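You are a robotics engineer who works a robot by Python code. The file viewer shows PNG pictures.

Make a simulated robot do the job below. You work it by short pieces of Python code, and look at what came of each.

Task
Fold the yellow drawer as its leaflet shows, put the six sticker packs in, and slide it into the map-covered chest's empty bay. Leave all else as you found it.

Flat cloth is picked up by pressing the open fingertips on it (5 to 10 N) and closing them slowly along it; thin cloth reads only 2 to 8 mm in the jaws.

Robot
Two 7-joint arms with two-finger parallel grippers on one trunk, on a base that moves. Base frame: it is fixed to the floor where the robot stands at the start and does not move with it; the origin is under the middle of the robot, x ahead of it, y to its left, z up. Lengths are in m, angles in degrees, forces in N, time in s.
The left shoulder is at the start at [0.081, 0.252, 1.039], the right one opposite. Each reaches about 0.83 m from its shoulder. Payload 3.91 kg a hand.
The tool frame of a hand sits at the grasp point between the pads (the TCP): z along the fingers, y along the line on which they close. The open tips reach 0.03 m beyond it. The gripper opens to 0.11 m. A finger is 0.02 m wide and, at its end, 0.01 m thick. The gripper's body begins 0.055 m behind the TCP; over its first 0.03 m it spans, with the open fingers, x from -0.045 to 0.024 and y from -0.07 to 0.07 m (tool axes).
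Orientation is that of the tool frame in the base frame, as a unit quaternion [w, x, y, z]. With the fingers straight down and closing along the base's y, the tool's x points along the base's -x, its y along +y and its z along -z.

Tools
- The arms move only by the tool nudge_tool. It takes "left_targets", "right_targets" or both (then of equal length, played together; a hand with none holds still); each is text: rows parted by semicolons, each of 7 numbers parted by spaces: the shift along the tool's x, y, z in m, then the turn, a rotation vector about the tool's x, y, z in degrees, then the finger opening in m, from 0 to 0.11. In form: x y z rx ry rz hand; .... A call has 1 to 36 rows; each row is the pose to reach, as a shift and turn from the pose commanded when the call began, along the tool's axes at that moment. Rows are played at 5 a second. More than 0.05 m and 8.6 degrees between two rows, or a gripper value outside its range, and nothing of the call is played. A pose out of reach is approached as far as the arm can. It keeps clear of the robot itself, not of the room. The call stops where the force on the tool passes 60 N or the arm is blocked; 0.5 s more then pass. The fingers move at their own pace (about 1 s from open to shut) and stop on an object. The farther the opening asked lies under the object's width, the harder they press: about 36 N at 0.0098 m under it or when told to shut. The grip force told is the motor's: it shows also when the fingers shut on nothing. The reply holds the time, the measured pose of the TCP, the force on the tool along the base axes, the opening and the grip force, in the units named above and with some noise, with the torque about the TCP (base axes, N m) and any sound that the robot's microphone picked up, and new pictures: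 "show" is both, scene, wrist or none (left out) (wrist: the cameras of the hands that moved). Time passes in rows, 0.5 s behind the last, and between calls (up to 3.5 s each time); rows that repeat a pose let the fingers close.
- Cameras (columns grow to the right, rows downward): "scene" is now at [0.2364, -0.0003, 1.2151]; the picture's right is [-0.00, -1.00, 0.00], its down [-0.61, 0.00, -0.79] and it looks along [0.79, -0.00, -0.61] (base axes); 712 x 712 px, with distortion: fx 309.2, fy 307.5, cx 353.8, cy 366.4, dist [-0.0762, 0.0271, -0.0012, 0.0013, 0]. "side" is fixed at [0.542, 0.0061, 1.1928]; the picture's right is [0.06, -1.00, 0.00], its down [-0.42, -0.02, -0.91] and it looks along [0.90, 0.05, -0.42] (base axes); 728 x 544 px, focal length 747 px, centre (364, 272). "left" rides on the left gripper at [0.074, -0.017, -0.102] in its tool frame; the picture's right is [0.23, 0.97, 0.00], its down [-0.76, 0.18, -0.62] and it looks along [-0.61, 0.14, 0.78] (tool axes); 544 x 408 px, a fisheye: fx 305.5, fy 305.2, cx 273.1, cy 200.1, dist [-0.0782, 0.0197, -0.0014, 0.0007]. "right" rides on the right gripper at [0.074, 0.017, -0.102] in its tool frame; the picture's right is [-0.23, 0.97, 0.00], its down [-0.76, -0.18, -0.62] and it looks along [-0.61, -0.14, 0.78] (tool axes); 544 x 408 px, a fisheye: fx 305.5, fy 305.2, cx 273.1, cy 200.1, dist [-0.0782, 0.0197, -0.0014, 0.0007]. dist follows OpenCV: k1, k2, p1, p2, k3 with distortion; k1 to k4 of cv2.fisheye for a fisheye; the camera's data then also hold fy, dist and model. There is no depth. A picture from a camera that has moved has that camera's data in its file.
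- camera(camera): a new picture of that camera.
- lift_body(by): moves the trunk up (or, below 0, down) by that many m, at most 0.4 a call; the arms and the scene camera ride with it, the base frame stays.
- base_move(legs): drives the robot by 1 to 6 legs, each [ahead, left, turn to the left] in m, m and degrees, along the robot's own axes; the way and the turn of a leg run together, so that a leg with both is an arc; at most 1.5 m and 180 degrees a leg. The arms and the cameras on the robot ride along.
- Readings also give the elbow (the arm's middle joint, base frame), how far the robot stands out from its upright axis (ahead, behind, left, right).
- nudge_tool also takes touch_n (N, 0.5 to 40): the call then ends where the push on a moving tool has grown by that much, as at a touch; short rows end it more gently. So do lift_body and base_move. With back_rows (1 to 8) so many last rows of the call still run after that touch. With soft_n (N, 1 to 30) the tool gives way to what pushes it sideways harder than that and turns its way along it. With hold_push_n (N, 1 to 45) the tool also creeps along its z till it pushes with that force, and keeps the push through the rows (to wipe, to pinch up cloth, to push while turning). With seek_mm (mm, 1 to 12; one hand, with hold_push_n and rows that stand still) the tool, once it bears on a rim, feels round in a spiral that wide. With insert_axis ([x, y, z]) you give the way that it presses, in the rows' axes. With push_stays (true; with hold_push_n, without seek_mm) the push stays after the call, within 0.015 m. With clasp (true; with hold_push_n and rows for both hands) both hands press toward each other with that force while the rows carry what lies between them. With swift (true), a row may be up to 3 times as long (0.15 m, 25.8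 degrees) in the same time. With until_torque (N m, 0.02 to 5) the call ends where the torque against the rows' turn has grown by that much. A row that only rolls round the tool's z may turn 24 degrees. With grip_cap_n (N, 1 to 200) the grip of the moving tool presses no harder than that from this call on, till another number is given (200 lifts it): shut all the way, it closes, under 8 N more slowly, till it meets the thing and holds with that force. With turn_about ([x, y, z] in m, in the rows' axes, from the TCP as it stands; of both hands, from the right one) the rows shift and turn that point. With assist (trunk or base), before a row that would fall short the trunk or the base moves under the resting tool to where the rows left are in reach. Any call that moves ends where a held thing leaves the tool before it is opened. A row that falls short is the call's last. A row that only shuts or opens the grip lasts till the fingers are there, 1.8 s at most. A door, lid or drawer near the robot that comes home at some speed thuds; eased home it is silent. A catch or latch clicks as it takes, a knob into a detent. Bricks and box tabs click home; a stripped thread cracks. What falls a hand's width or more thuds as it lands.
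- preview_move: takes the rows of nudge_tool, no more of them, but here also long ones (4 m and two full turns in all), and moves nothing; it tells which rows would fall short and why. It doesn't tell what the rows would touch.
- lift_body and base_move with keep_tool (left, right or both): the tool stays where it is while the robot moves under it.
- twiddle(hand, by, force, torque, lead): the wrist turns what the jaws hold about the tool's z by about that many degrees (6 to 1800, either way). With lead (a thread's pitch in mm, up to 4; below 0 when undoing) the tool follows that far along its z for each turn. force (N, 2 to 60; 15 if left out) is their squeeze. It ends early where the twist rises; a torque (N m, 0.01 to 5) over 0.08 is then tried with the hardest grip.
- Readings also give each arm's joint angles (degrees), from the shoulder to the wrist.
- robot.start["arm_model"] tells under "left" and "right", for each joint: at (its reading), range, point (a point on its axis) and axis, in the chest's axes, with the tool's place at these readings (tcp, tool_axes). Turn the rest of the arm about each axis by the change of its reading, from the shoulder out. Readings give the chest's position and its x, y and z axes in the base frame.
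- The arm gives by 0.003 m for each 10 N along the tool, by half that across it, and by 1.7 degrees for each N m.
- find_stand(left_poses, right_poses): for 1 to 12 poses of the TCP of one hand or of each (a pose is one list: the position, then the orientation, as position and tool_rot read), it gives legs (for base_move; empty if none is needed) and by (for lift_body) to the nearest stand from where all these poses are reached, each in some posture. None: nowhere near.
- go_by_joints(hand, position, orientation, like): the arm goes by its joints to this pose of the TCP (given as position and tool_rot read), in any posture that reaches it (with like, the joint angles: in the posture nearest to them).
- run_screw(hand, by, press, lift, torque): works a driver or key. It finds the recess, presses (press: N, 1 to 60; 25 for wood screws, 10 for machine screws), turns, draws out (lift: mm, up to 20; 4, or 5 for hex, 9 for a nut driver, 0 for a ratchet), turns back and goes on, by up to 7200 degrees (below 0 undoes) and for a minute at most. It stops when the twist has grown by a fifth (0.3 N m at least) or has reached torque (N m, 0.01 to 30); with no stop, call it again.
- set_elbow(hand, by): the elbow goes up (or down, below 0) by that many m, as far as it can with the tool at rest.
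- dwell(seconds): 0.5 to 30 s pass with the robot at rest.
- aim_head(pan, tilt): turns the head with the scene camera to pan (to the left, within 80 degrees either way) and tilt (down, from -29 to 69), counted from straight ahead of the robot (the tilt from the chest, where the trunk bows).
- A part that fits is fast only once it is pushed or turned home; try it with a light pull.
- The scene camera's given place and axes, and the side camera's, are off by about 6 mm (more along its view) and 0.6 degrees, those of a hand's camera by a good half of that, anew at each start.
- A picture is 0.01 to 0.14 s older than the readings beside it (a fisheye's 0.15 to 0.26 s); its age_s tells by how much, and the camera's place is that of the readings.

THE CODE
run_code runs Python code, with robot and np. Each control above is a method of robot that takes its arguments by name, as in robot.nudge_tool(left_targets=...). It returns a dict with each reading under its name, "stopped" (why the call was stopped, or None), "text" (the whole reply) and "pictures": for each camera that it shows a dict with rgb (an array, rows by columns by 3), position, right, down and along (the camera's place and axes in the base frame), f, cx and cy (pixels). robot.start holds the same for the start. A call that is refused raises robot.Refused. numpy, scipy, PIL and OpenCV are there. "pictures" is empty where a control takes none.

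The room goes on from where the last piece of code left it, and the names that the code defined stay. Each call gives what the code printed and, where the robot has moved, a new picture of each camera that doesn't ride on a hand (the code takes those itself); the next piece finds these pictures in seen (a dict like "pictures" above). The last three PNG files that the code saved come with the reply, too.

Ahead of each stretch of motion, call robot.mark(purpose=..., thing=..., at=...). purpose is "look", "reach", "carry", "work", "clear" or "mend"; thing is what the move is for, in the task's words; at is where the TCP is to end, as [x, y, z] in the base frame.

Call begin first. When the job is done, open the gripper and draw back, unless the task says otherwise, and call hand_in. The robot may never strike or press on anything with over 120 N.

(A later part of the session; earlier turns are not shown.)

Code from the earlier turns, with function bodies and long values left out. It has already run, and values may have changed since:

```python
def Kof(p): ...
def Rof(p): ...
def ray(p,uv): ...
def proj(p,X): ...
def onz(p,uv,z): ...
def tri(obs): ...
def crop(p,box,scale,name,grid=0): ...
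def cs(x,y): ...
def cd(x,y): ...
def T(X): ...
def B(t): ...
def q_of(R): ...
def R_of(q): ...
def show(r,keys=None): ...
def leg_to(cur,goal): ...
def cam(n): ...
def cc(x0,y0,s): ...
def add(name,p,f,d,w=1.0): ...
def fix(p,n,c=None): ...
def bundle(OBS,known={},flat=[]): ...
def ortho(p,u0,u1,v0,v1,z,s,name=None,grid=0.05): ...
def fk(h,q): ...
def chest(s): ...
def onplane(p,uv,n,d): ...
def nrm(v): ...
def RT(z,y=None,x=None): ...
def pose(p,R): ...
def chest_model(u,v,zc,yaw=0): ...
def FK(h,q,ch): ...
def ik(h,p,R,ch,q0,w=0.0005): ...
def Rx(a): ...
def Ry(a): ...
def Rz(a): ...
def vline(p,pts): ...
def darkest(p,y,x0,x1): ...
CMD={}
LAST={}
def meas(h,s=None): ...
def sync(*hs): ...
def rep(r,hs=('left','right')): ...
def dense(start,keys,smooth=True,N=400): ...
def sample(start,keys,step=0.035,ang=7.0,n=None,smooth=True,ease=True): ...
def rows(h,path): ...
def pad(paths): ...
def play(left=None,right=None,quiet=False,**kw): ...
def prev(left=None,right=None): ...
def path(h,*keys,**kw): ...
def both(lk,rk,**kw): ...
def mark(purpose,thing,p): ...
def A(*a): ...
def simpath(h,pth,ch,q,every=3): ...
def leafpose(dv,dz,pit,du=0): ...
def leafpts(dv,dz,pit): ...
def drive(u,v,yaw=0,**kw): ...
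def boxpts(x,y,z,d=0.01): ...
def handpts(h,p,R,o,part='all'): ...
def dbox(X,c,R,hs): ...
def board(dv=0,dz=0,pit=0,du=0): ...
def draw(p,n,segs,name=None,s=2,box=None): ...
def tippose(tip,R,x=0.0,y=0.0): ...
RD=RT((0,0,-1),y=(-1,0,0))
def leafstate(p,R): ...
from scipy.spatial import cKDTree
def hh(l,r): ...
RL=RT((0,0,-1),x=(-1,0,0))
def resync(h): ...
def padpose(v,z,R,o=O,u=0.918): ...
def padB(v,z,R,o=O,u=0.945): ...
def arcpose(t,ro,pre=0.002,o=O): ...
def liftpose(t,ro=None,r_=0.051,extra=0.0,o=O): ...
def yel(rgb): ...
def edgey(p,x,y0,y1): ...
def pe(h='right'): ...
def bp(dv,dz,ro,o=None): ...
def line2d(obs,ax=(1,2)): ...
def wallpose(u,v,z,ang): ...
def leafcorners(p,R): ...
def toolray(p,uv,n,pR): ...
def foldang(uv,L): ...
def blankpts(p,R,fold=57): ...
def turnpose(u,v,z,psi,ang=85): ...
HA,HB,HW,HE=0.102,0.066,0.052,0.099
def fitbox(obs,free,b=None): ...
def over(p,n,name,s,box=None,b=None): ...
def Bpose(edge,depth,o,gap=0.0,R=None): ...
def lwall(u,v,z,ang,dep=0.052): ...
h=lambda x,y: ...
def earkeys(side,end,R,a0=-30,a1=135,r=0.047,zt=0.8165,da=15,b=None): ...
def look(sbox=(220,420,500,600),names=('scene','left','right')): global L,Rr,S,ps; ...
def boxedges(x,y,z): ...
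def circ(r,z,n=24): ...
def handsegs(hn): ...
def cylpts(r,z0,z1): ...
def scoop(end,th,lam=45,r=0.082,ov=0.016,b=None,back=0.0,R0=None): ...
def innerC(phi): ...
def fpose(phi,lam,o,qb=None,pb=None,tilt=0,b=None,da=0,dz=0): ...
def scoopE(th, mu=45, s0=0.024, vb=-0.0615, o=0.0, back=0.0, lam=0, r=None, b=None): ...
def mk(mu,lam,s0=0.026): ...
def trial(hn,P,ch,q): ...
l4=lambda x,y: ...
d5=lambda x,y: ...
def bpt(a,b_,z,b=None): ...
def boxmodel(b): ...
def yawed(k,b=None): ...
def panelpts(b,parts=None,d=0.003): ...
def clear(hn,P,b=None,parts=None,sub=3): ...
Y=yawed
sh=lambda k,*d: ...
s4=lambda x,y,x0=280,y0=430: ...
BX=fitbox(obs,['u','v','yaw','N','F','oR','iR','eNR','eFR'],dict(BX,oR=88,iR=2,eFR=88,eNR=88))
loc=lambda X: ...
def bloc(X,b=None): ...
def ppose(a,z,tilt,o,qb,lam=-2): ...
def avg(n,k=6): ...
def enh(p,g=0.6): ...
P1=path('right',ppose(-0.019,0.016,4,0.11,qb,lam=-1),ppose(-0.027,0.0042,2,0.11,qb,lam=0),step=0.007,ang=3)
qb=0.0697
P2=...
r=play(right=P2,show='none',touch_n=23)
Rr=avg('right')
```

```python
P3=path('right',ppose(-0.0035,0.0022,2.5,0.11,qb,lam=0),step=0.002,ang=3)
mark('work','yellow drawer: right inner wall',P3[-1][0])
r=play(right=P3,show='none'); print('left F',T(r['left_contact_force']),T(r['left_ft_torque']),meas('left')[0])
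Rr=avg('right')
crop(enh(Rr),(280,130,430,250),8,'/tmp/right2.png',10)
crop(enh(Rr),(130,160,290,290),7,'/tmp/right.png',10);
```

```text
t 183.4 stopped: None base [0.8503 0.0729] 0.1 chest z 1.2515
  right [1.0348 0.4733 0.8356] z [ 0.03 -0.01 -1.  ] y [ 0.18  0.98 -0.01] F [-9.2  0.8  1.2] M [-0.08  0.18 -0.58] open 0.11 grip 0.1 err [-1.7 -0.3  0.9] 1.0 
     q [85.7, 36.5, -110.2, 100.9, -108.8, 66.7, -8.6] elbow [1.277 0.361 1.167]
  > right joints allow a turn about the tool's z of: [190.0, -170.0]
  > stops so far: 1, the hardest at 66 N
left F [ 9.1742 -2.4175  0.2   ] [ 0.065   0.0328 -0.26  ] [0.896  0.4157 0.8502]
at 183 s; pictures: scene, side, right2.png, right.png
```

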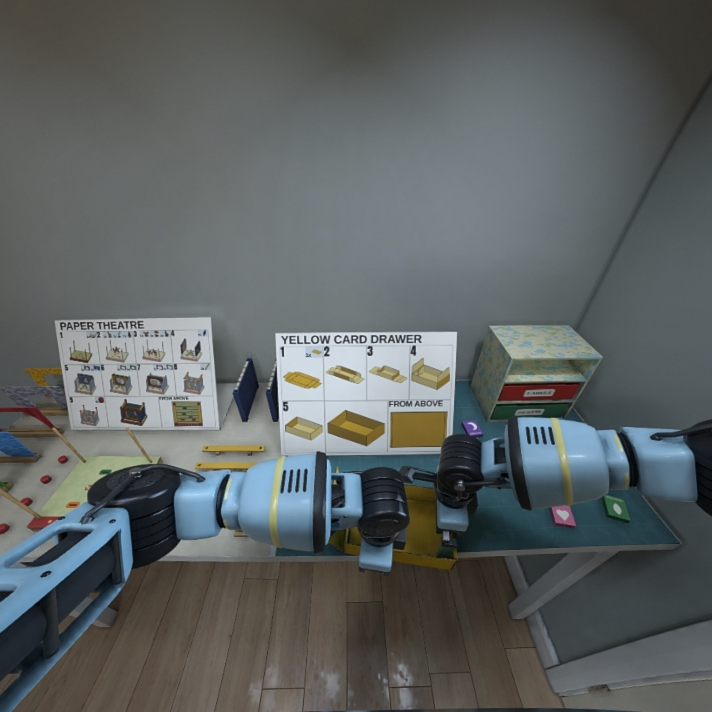

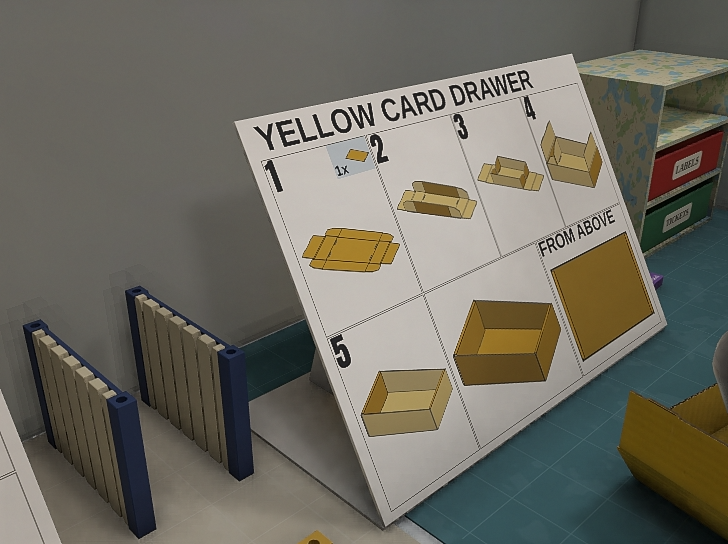

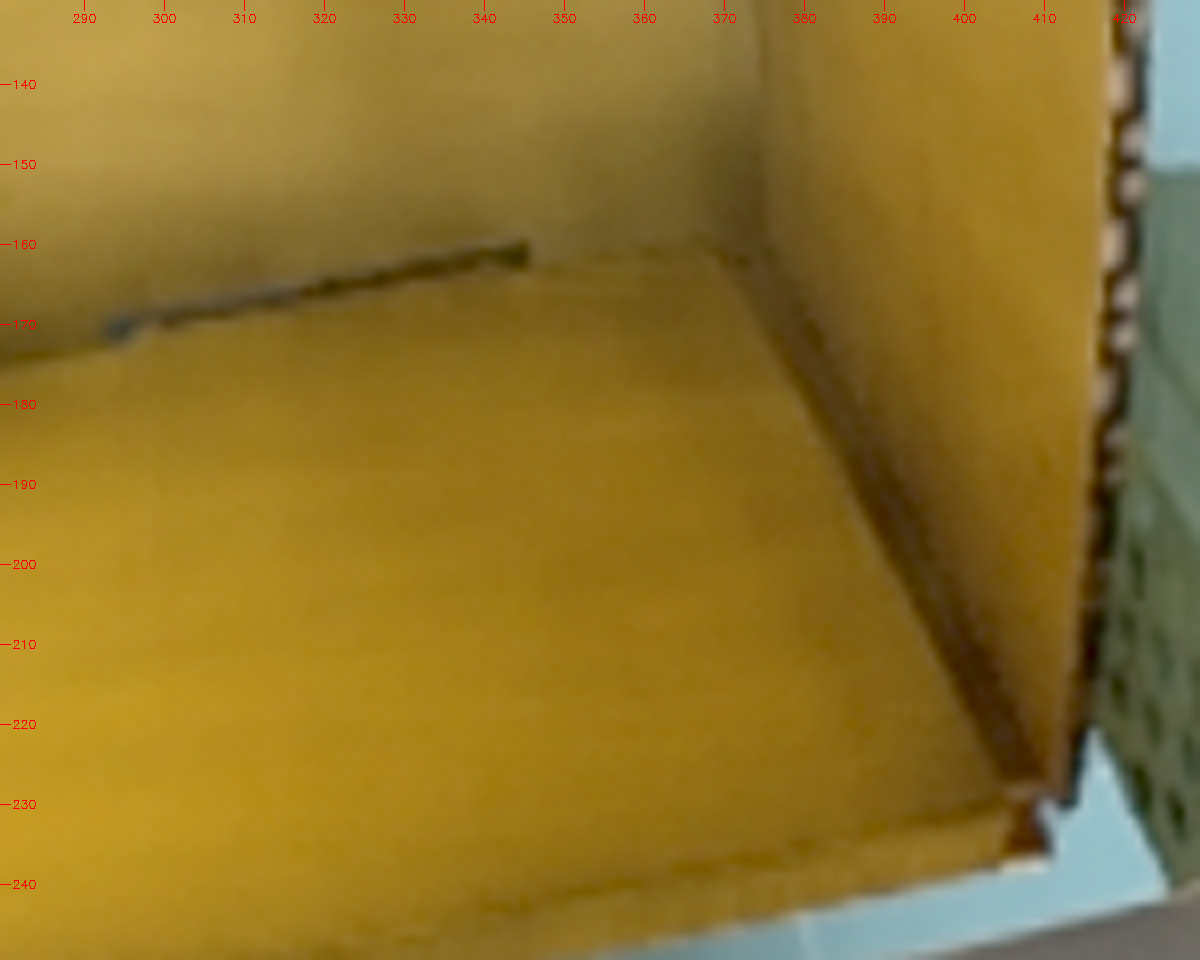

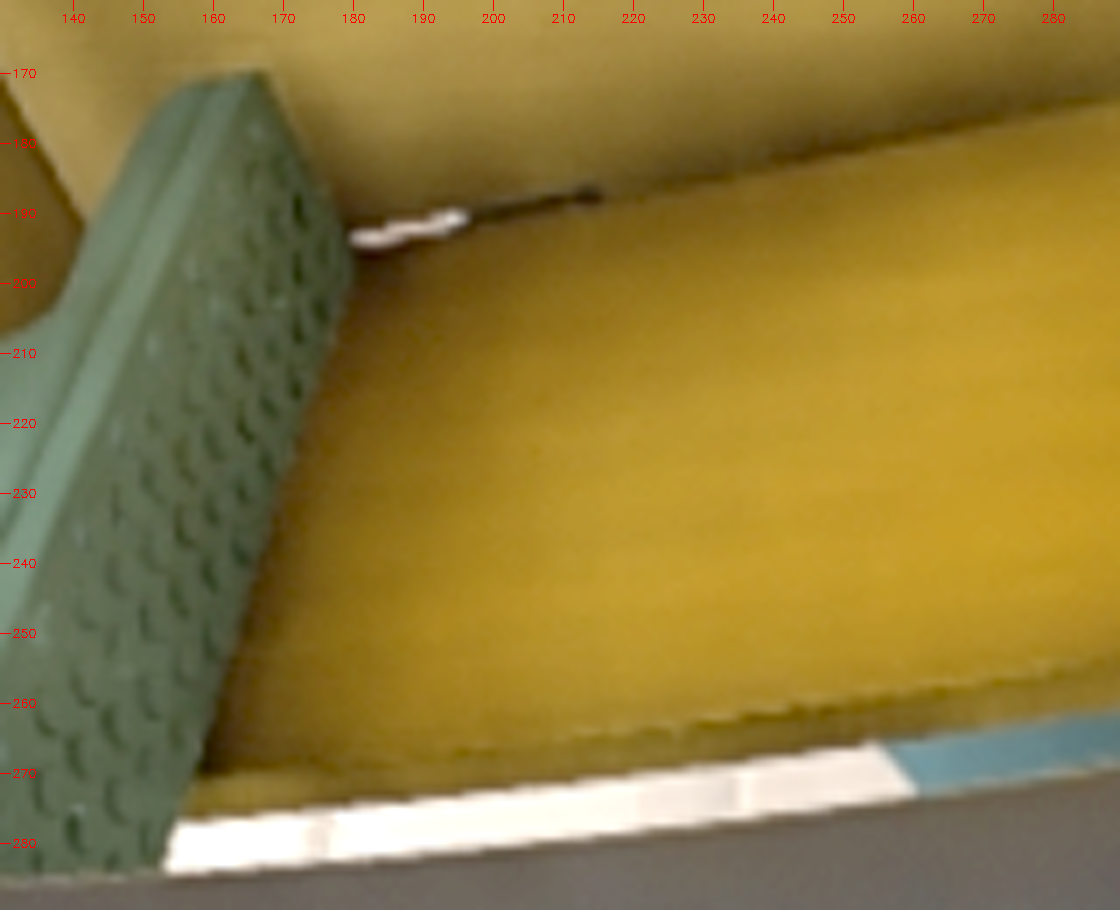

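```python
P3=path('right',ppose(-0.0095,0.0028,2.5,0.11,qb,lam=0),step=0.002,ang=3)
mark('work','yellow drawer: right inner wall',P3[-1][0])
r=play(right=P3,show='none'); print('left F',T(r['left_contact_force']),T(r['left_ft_torque']),meas('left')[0])
Rr=avg('right')
crop(enh(Rr),(280,130,430,250),8,'/tmp/right2.png',10)
crop(enh(Rr),(130,160,290,290),7,'/tmp/right.png',10);
```

```text
t 184.6 stopped: None base [0.8503 0.0729] 0.1 chest z 1.2515
  right [1.0318 0.4742 0.8344] z [ 0.04 -0.01 -1.  ] y [ 0.18  0.98 -0.01] F [-2.8  1.7  0.5] M [-0.1   0.08 -0.26] open 0.11 grip 0.0 err [ 1.3 -0.4 -0.9] 0.8 
     q [85.6, 35.8, -110.2, 100.5, -108.9, 67.0, -8.7] elbow [1.276 0.359 1.167]
  > right joints allow a turn about the tool's z of: [190.0, -170.0]
  > stops so far: 1, the hardest at 66 N
left F [ 4.2284 -2.2206  0.    ] [ 0.0057 -0.0356 -0.21  ] [0.894  0.4155 0.85  ]
at 185 s; pictures: scene, side, right2.png, right.png
```

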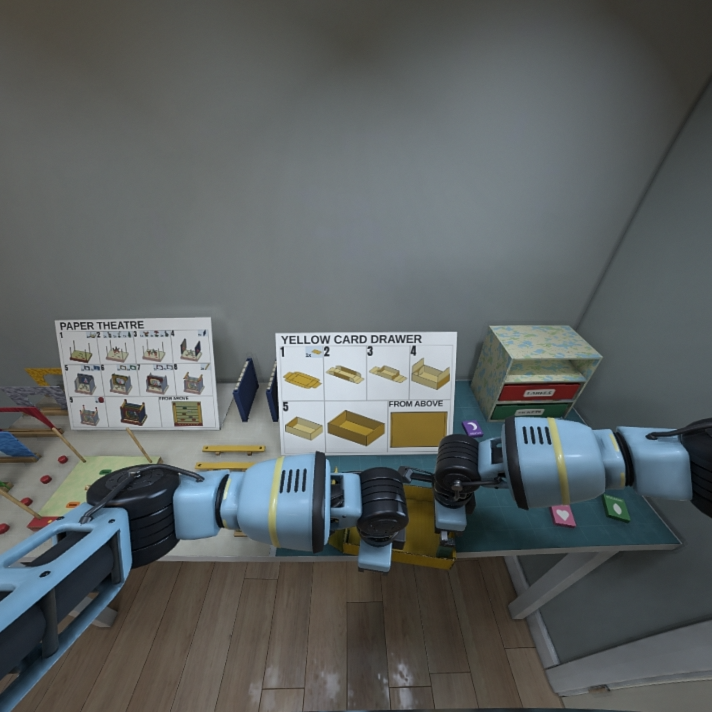

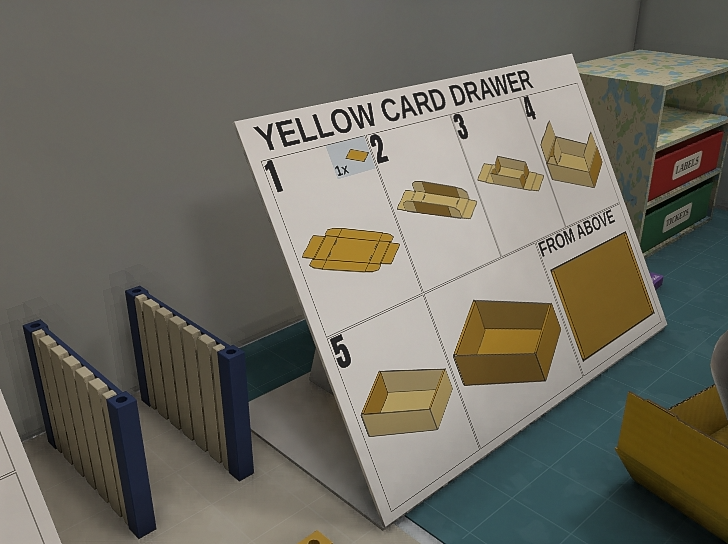

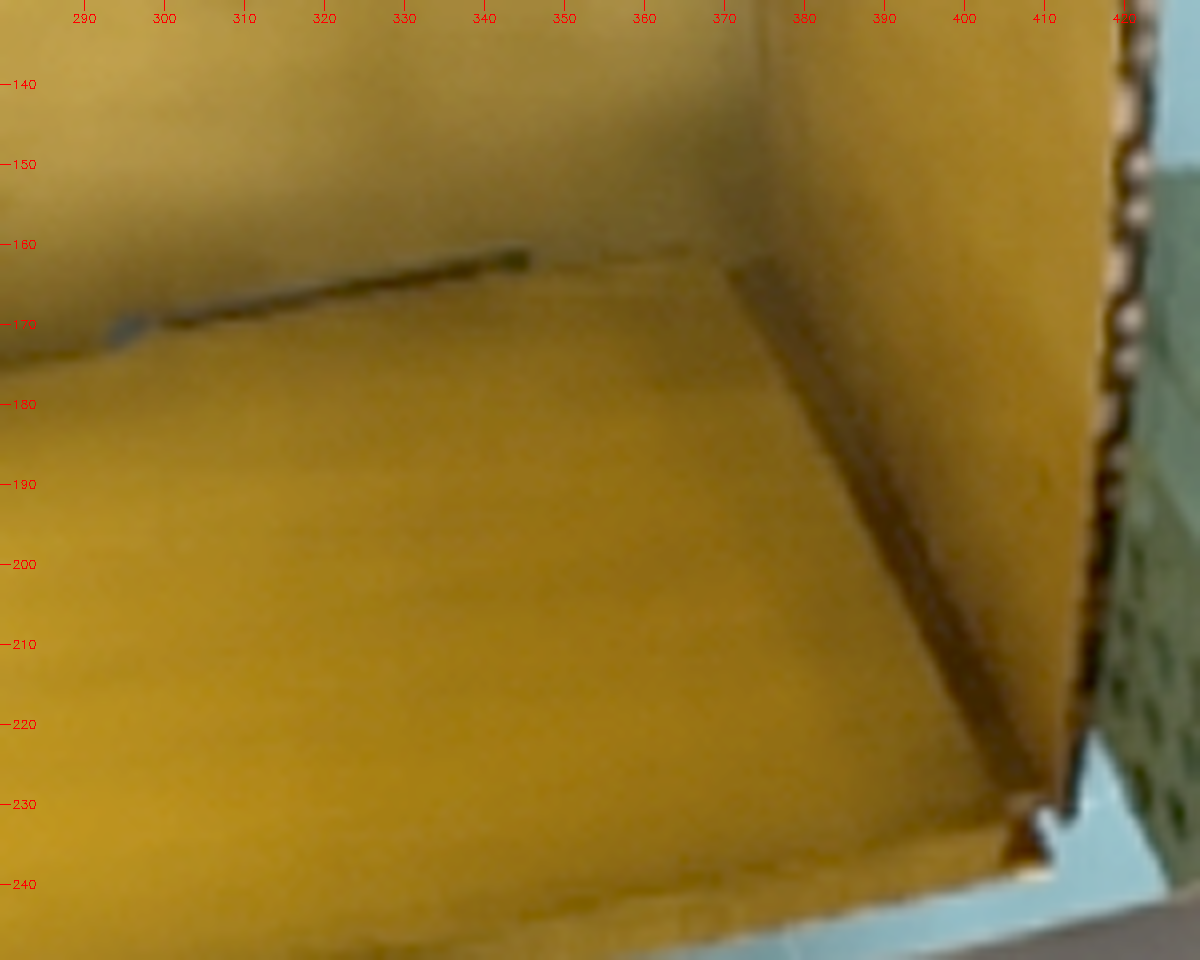

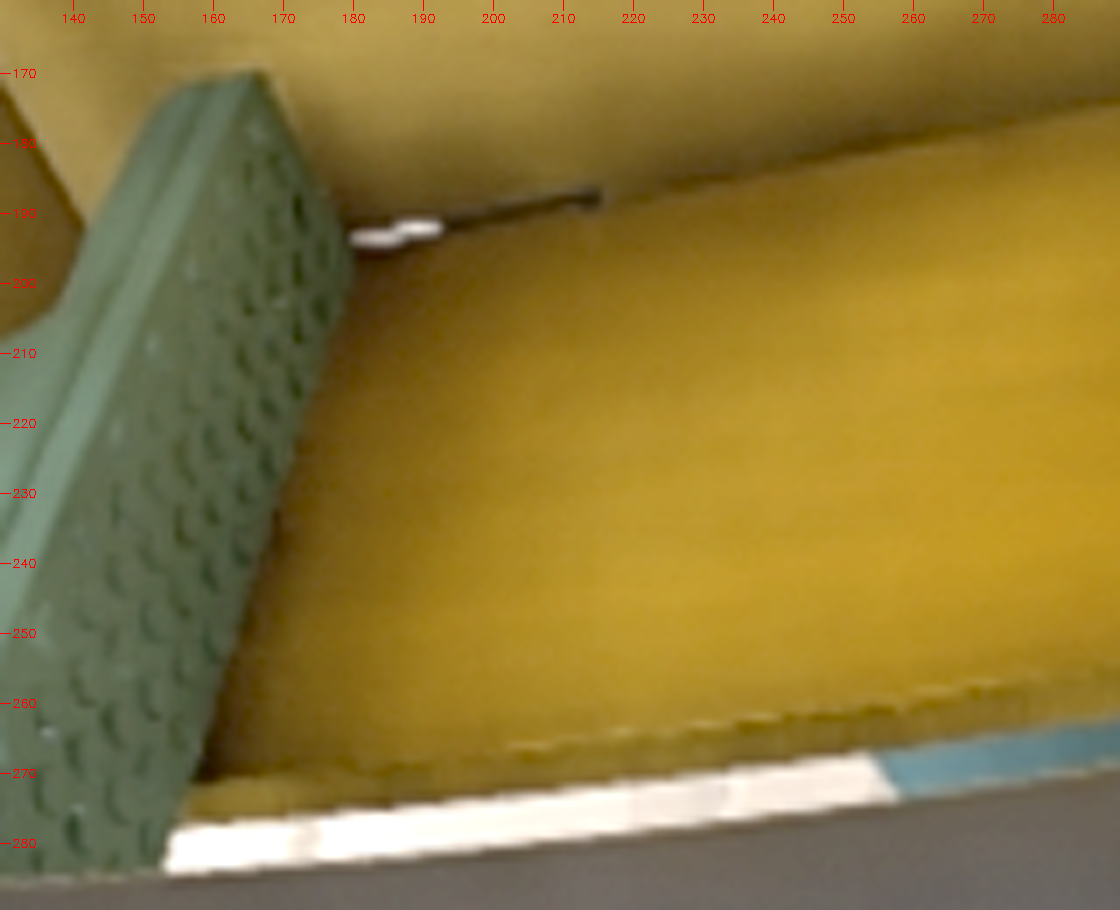

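```python
S=avg('scene'); L=cam('left')
obs=[(Rr,'right','slotRf',0,(293,172.5)),(Rr,'right','slotRf',1,(346,163)),(Rr,'right','slotRn',0,(215.5,189.5)),(Rr,'right','F',2,(413,232)),(Rr,'right','F',(1,2),(421.5,150)),(Rr,'right','F',(0,3),(375,135)),(Rr,'right','N',(0,3),(135,178)),(Rr,'right','oR',2,(410,238.5)),(Rr,'right','oR',(1,2),(200,274.5)),(Rr,'right','iR',3,(406.5,232)),(Rr,'right','iR',2,(368,161)),(L,'left','N',1,h(642,117))]
b2=fitbox(obs,['u','v','yaw','F','oR','sR','iR'],dict(BX,oR=89,sR=60,iR=120))
m=boxmodel(b2); print(bloc(m['iR'],b2)-A(HA,0,0)); p,R=meas('right'); print('pivot meas',bloc(p+R@A(-0.01,-0.055,.03),b2)-A(HA,0,0),'in BX',bloc(p+R@A(-0.01,-0.055,.03))-A(HA,0,0), 'left y',meas('left')[1][:,1])
def swing(psi,o,pb,z,a=-0.0072,tilt=2.5):
    R=Ry(-tilt)@Rz(-psi)@RL; K=A(BX['u']+HA+a,BX['v']+pb,0.803+z)
    return Y([K-R@A(-0.01,-o/2,0.03),R,o])
ks=[swing(0,0.098,-0.022,0.007),swing(8,0.088,-0.011,0.0095),swing(24,0.08,-0.01,0.0098),swing(46,0.06,-0.01,0.0098),swing(68,0.038,-0.01,0.0098),swing(90,0.016,-0.01,0.0098,tilt=1)]
P=path('right',*ks,step=0.006,ang=5.5); print(len(P),[round(k[2],3) for k in P]); print(min(hh(list(meas('left'))+[0.0],k) for k in P))
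def qclear(P,b):
    PP=panelpts(b,['F','oR','eFR']); t=cKDTree(np.vstack(list(PP.values()))); out=[]
    for p,R,o in P: out.append(round(1000*t.query(p+boxpts((-.01,.01),(o/2+.001,o/2+.011),(-.03,.03),.004)@R.T)[0].min(),1))
    return out
print(qclear(P,dict(b2,eFR=90)))
E,Q,er=trial('right',P,chest(LAST['r']),np.array(LAST['r']['right_joint angles'])); print(E[:,0].max(),Q[-1].round(),er)
```

```text
{'u': 0.947, 'v': 0.4749, 'yaw': -9.8974, 'F': 88.0953, 'oR': 87.5258, 'sR': 79.7591, 'iR': 101.699} res [ 1.5 -1.6 -0.7 -1.6  1.1 -2.9  0.2 -2.2 -0.6  0.8  0.5 -3.2 -0.3  1.9 -4.2  0.8  2.4 -0.1  0.3  4.4]
[[-0.0036 -0.0625  0.0535]
 [-0.0045 -0.0615  0.0035]
 [-0.0045  0.0615  0.0035]
 [-0.0036  0.0625  0.0535]]
pivot meas [-0.0075 -0.0414  0.0022] in BX [-0.0089 -0.0408  0.0022] left y [0.163  0.986  0.0358]
20 [np.float64(0.108), np.float64(0.103), np.float64(0.097), np.float64(0.091), np.float64(0.087), np.float64(0.084), np.float64(0.081), np.float64(0.077), np.float64(0.072), np.float64(0.067), np.float64(0.062), np.float64(0.057), np.float64(0.051), np.float64(0.046), np.float64(0.04), np.float64(0.035), np.float64(0.029), np.float64(0.024), np.float64(0.018), np.float64(0.016)]
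0.01838998852576243
[np.float64(4.2), np.float64(7.4), np.float64(9.5), np.float64(10.6), np.float64(9.6), np.float64(8.7), np.float64(7.9), np.float64(8.1), np.float64(12.4), np.float64(16.4), np.float64(19.1), np.float64(20.4), np.float64(20.8), np.float64(20.3), np.float64(19.2), np.float64(17.7), np.float64(15.5), np.float64(12.8), np.float64(9.7), np.float64(8.1)]
1.3042504562241035 [  79.   43. -101.  106. -114.   72.   79.] 0.0004085779971254391
at 185 s; pictures: none, as the robot has not moved
```

```python
def fixo(P,o0):
    out=[]; o=o0
    for k in P:
        if abs(k[2]-o)>=0.0035: o=float(k[2])
        out.append([k[0],k[1],o])
    return out
P=fixo(P,0.11)
mark('work','yellow drawer: right end wall, pinch to press it home',P[-1][0])
r=play(right=P,show='none',touch_n=14); print('left F',T(r['left_contact_force']),T(r['left_ft_torque']),meas('left')[0])
look((280,430,560,630))
```

```text
t 189.3 stopped: None base [0.8503 0.0729] 0.1 chest z 1.2515
  right [1.0473 0.4552 0.8407] z [ 0.02 -0.01 -1.  ] y [ 0.99 -0.17  0.02] F [-4.4 -1.  -1.4] M [-0.05  0.09  0.  ] open 0.0185 grip 1.9 err [-1.5 -1.4 -2.2] 0.3 
     q [78.5, 42.3, -100.9, 106.2, -114.0, 71.9, 79.2] elbow [1.304 0.33  1.142]
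  > right joints allow a turn about the tool's z of: [100.0, -260.0]
  > stops so far: 1, the hardest at 66 N
left F [4.4425 1.38   0.3   ] [ 0.0554 -0.2074 -0.11  ] [0.8935 0.4167 0.8504]
at 189 s; pictures: scene, side, scene.png, left.png, right.png
```

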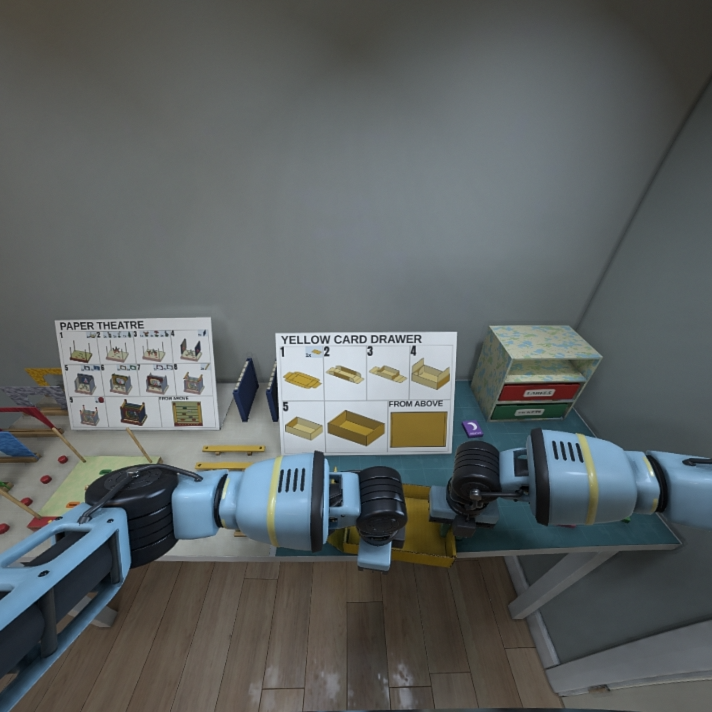

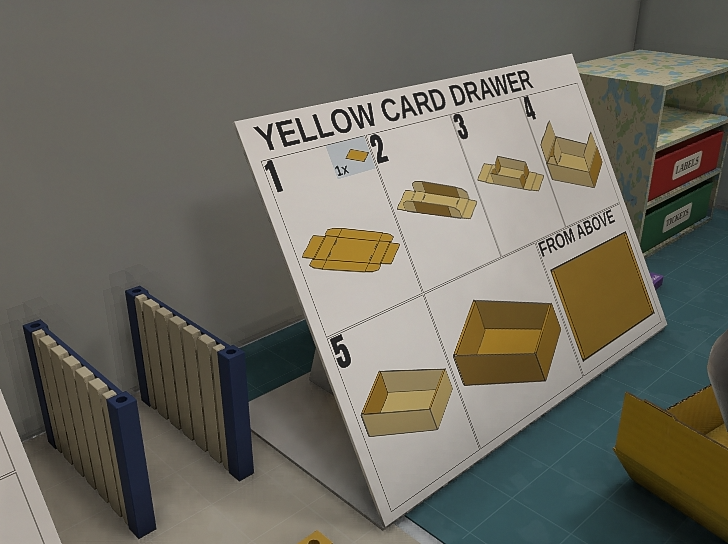

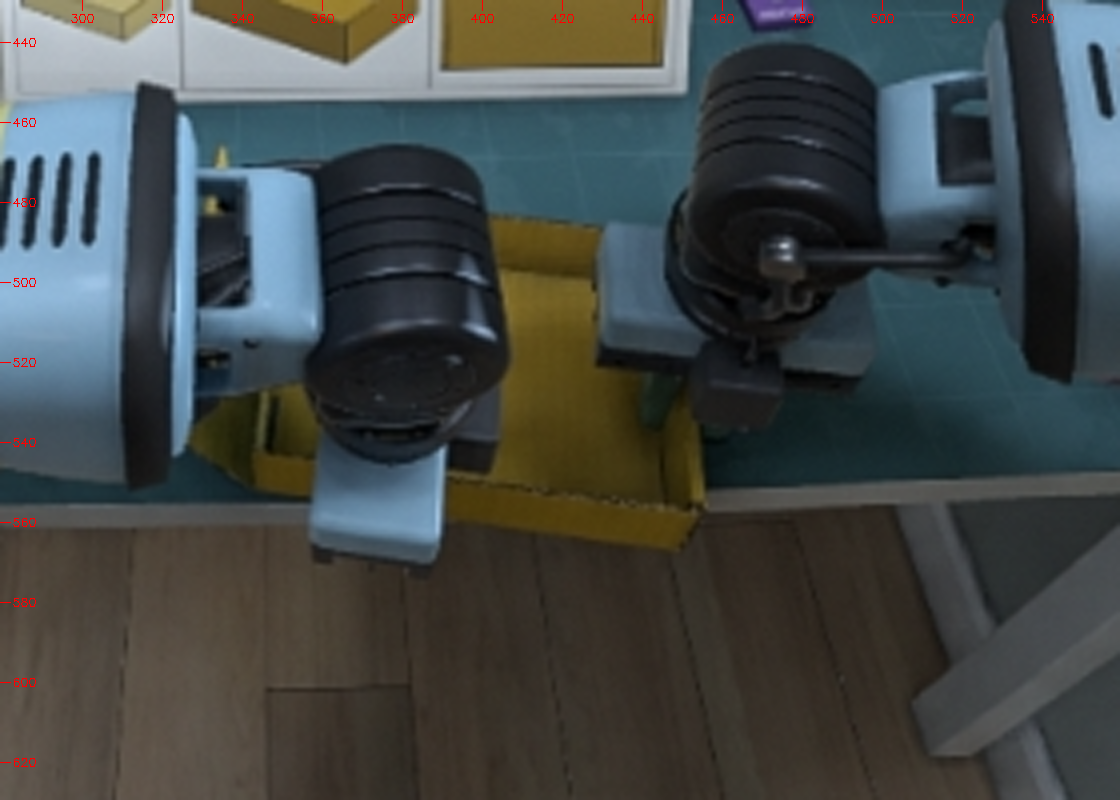

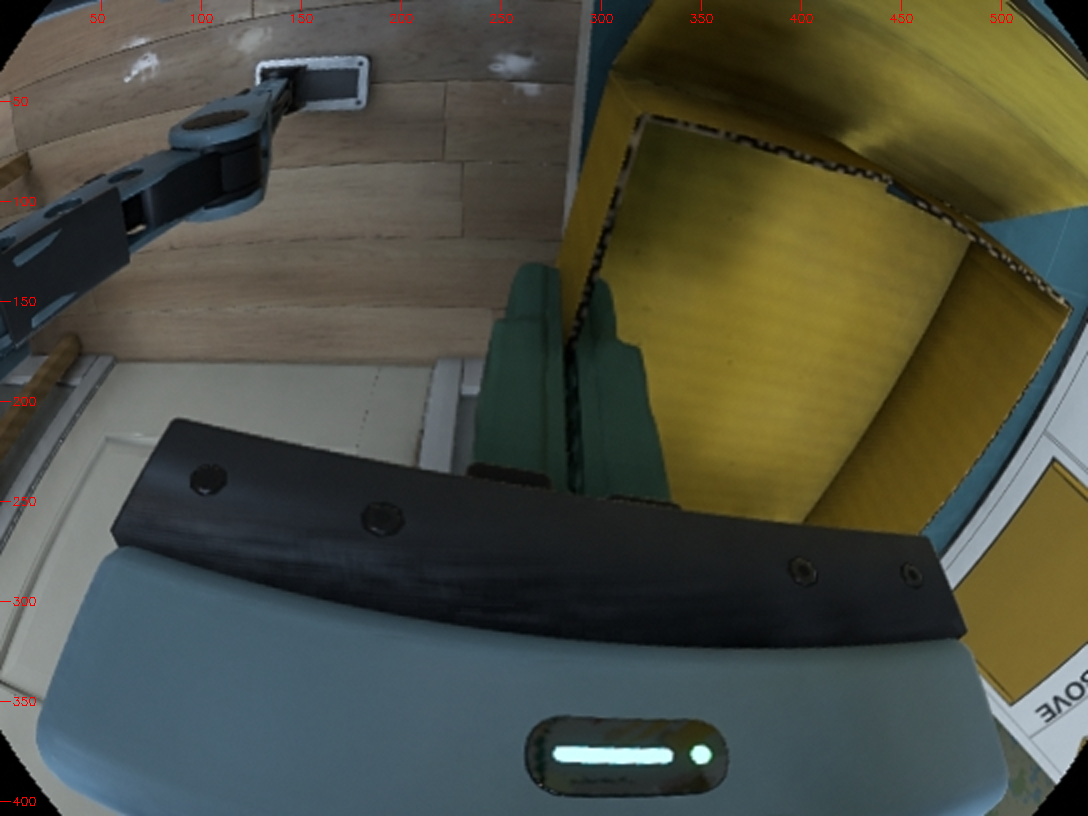

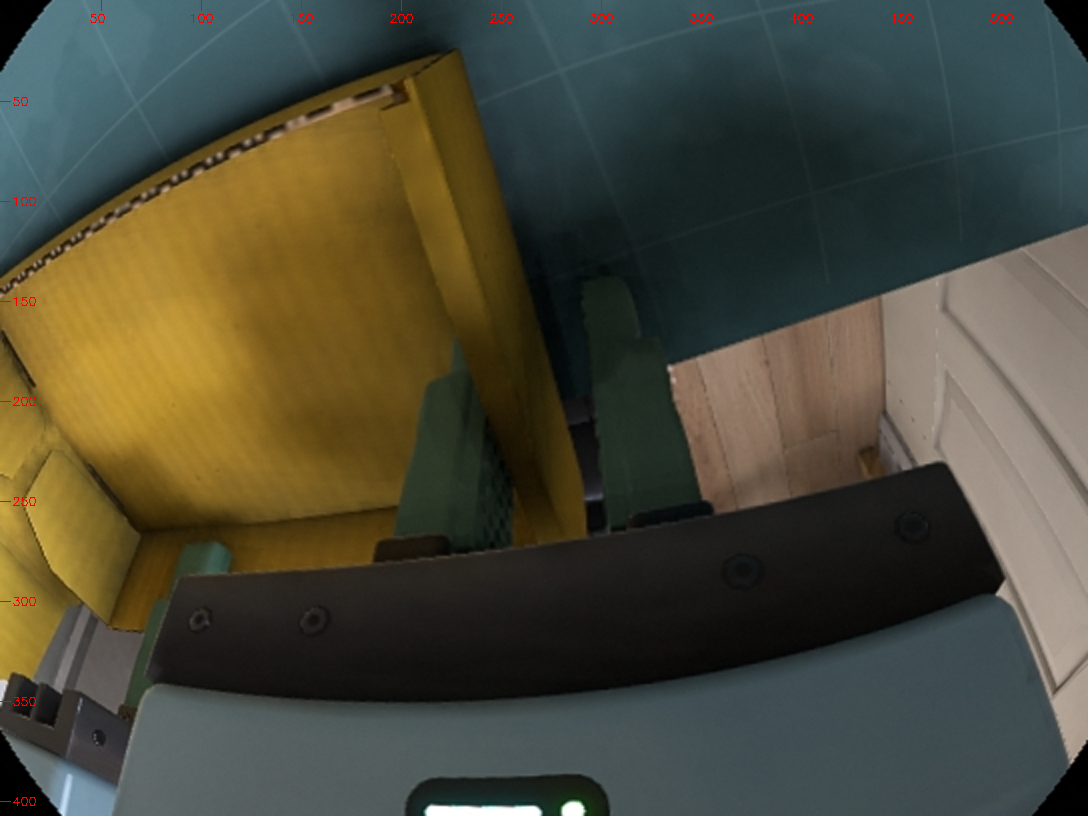

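```python
p0,R0,_=CMD['right']; ea=Rz(BX['yaw'])@A(1,0,0)
R1=Rz(BX['yaw'])@Rz(-90)@RL
P=[[p0-0.003*ea+A(0,0,0.001),R0,0.012],[p0-0.007*ea+A(0,0,0.002),R1,0.0],[p0-0.009*ea+A(0,0,0.002),R1,0.0],[p0-0.009*ea+A(0,0,0.002),R1,0.0]]
mark('work','yellow drawer: right end wall, press it home',P[-1][0]-A(0,0,0.003))
r=play(right=P,show='none',grip_cap_n=20); print('left F',T(r['left_contact_force']),T(r['left_ft_torque']),meas('left')[0])
pa=cam('right'); crop(enh(pa),(150,10,330,290),4,'/tmp/r0.png',20)
p1=CMD['right'][0]
r=play(right=[[p1-A(0,0,0.002*i),R1,0.0] for i in range(1,9)],show='none',touch_n=32); print(r['text'][-300:])
Rr=cam('right'); crop(enh(Rr),(150,10,330,290),4,'/tmp/right.png',20);
```

```text
t 190.7 stopped: None base [0.8503 0.0729] 0.1 chest z 1.2515
  right [1.041  0.4586 0.8423] z [ 0.01  0.   -1.  ] y [ 0.99 -0.16  0.01] F [-1.8 -1.  -0.4] M [ 0.03 -0.04  0.07] open 0.0062 grip 22.2 err [ 1.   0.5 -2.6] 0.6 
     q [78.4, 41.7, -100.5, 106.3, -114.2, 71.7, 79.5] elbow [1.3   0.334 1.143]
  > right joints allow a turn about the tool's z of: [100.0, -260.0]
  > stops so far: 1, the hardest at 66 N
left F [2.3397 1.8883 2.4   ] [-0.0203 -0.3318 -0.05  ] [0.8925 0.4177 0.8504]
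t 193.0 stopped: None base [0.8503 0.073 ] 0.1 chest z 1.2518
  right [1.0396 0.4589 0.8373] z [ 0.    0.01 -1.  ] y [ 0.99 -0.16 -0.  ] F [-1.3 -5.  22.2] M [-0.03 -0.04  0.04] open 0.0064 grip 21.0 err [-0.4  0.8  8.4] 0.7 
     q [78.8, 41.4, -101.7, 105.6, -114.4, 70.1, 79.5] elbow [1.299 0.336 1.143]
  > right joints allow a turn about the tool's z of: [100.0, -260.0]
  > heard: click, click
  > stops so far: 1, the hardest at 66 N
 x, y, heading: [0.6742, -0.5232, 47.4]
stands out: [0.482, 0.28, 0.322, 0.52]
chest position: [0.6694, -0.5275, 1.2518]
chest axes: [[0.6675, 0.7224, -0.1809], [-0.7345, 0.6786, -0.0001], [0.1226, 0.1329, 0.9835]]
head pan, tilt: [-0.2, 37.7]
heard: click, click
stops so far: 1, the hardest at 66 N
at 193 s; pictures: scene, side, r0.png, right.png
```

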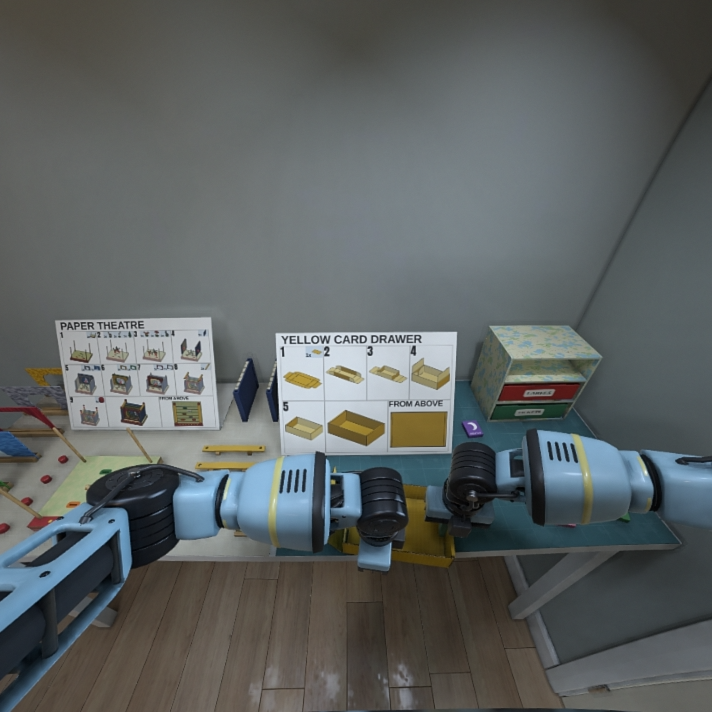

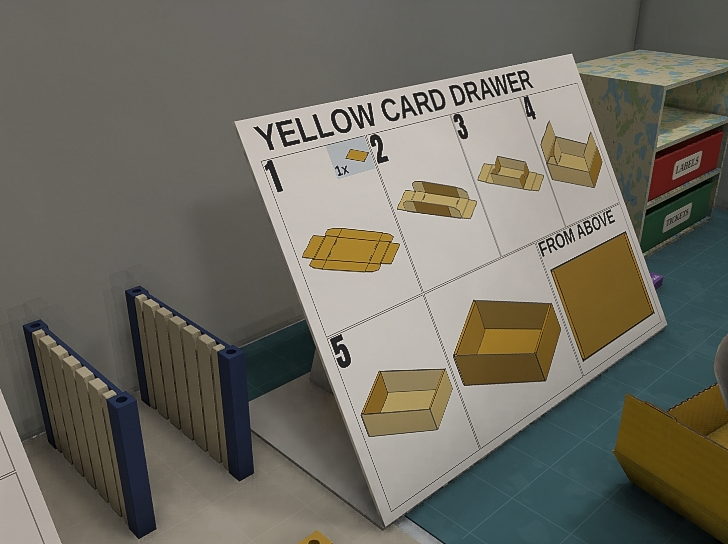

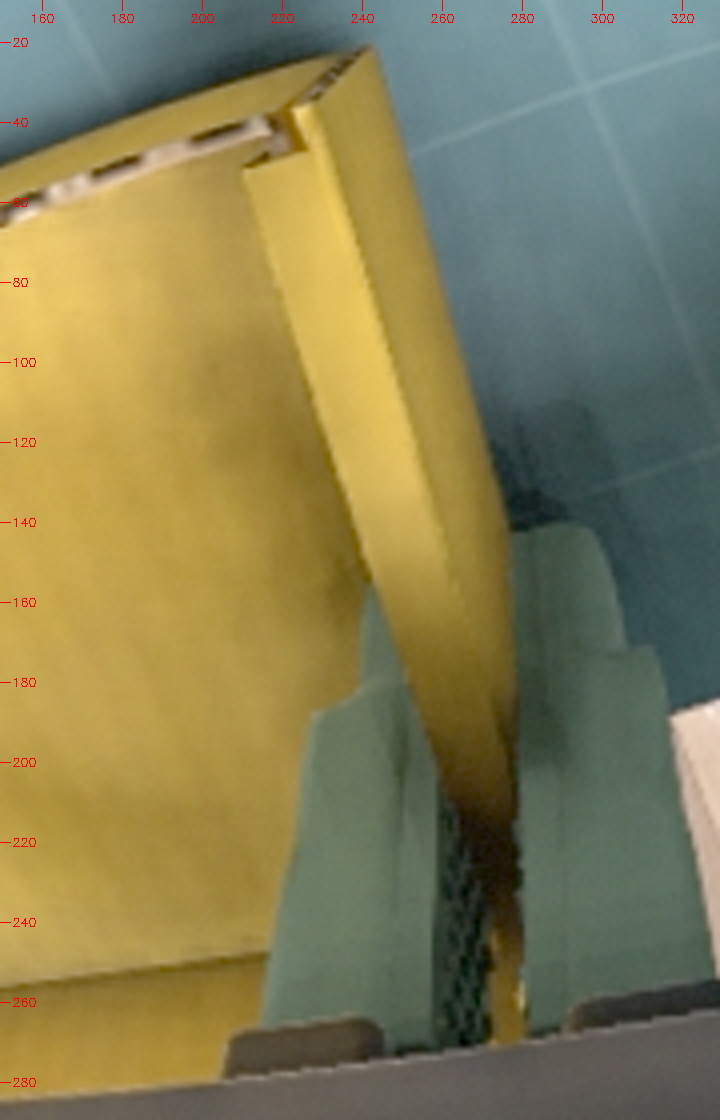

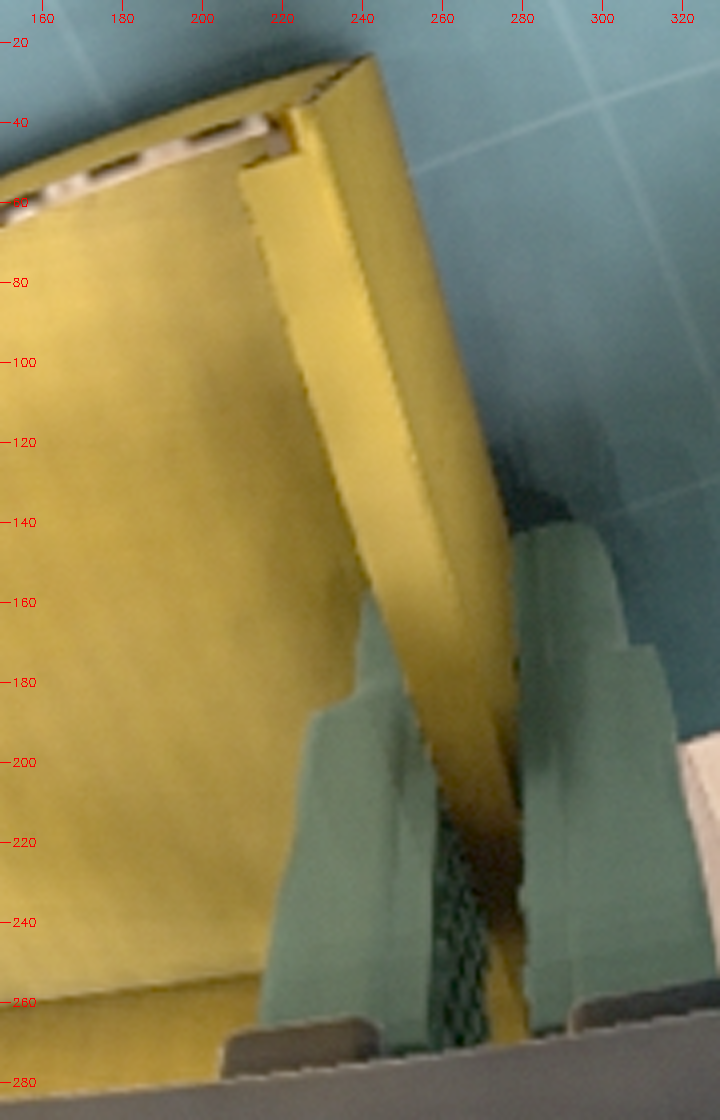

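```python
BX.update(u=0.9435,v=0.477,yaw=-9.2,N=88,F=88,oR=90,sR=90,iR=90,eNR=90,eFR=90,oL=59,sL=3,iL=32,eNL=88,eFL=87)
def lpose(a,z,o,b_=0.0,tilt=0):
    # left end; a = outward distance of the inner finger's pad edge from the crease
    R=Ry(tilt)@RD; K=A(BX['u']-HA-a,BX['v']+b_,0.803+z)
    return Y([K-R@A(0,-o/2,0.03),R,o])
print(RD.round(2))
p0,R0,_=CMD['left']; st=lpose(0.052,0.082,0.055)
P=[[p0,R0,0.02]]
P+=sample(P[-1],[[p0+A(0,0,0.03),R0,0.034],[p0+A(-0.012,0.012,0.078),Rz(18)@R0,0.045],lpose(0.0,0.123,0.055,b_=-0.022)[:1]+[Rz(52)@R0,0.055],lpose(0.048,0.116,0.055,b_=-0.005)[:1]+[Rz(80)@R0,0.055],st],step=0.025)
P=fixo(P,0.0)
clear('left',P[2:]); print(len(P),min(hh(k,CMD['right']) for k in P),[k[2] for k in P])
E,Q,er=trial('left',P,chest(LAST['r']),np.array(LAST['r']['left_joint angles'])); print(Q[-1].round(),er)
```

```text
[[-0. -1.  0.]
 [-1.  0.  0.]
 [-0.  0. -1.]]
{'N': (np.float64(15.2), 0.0), 'iL': (np.float64(16.1), 12.7)}
17 0.03654588264674276 [0.02, 0.02541379651542782, 0.03507233207204603, 0.039110473269214636, 0.043160684014293266, 0.043160684014293266, 0.04801336628556443, 0.04801336628556443, 0.051911964863714986, 0.051911964863714986, 0.051911964863714986, 0.051911964863714986, 0.051911964863714986, 0.051911964863714986, 0.051911964863714986, 0.051911964863714986, 0.051911964863714986]
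[ 67.  23. -71.  96.  60. -97.  57.] 0.0005285642713742676
at 193 s; pictures: none, as the robot has not moved
```

```python
OW=0.052; st=lpose(0.052,0.082,OW)
P=[[p0,R0,0.02]]
P+=sample(P[-1],[[p0+A(0,0,0.03),R0,0.034],[p0+A(-0.012,0.012,0.078),Rz(18)@R0,0.052],lpose(0.0,0.123,OW,b_=-0.022)[:1]+[Rz(52)@R0,OW],lpose(0.048,0.116,OW,b_=-0.005)[:1]+[Rz(80)@R0,OW],st],step=0.025)
P=fixo(P,0.0); P=[[k[0],k[1],OW if k[2]>0.048 else k[2]] for k in P]; print([round(k[2],4) for k in P])
pr=CMD['right']; PR=[pr]+[[pr[0]+A(0,0,0.004),pr[1],0.0]]*(len(P)-1)
mark('reach','yellow drawer: left inner wall',st[0])
r=play(left=P,right=PR,show='none')
look((280,430,560,630))
```

```text
[0.02, 0.0254, 0.0358, 0.0424, 0.052, 0.052, 0.052, 0.052, 0.052, 0.052, 0.052, 0.052, 0.052, 0.052, 0.052, 0.052, 0.052]
t 198.6 stopped: None base [0.8503 0.0729] 0.1 chest z 1.2518
  left [0.7694 0.5068 0.9145] z [ 0.  0. -1.] y [-0.98  0.17 -0.  ] F [-0.4  0.3 -0.2] M [-0.01  0.01  0.  ] open 0.0526 grip 0.0 err [ 3.6  1.1 -0.5] 0.8 
     q [66.5, 21.6, -70.0, 95.0, 59.1, -97.6, 55.5] elbow [0.501 0.357 1.078]
  right [1.0405 0.4585 0.8376] z [ 0.01  0.01 -1.  ] y [ 0.99 -0.17  0.  ] F [ 0.2 -2.9 10.4] M [ 0.08 -0.09  0.05] open 0.0063 grip 20.6 err [0.6 0.4 4.7] 0.5 
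     q [78.7, 41.2, -101.6, 105.4, -114.4, 70.4, 80.0] elbow [1.299 0.335 1.144]
  > left joints allow a turn about the tool's z of: [230.0, -130.0]
  > right joints allow a turn about the tool's z of: [100.0, -260.0]
  > stops so far: 1, the hardest at 66 N
at 199 s; pictures: scene, side, scene.png, left.png, right.png
```

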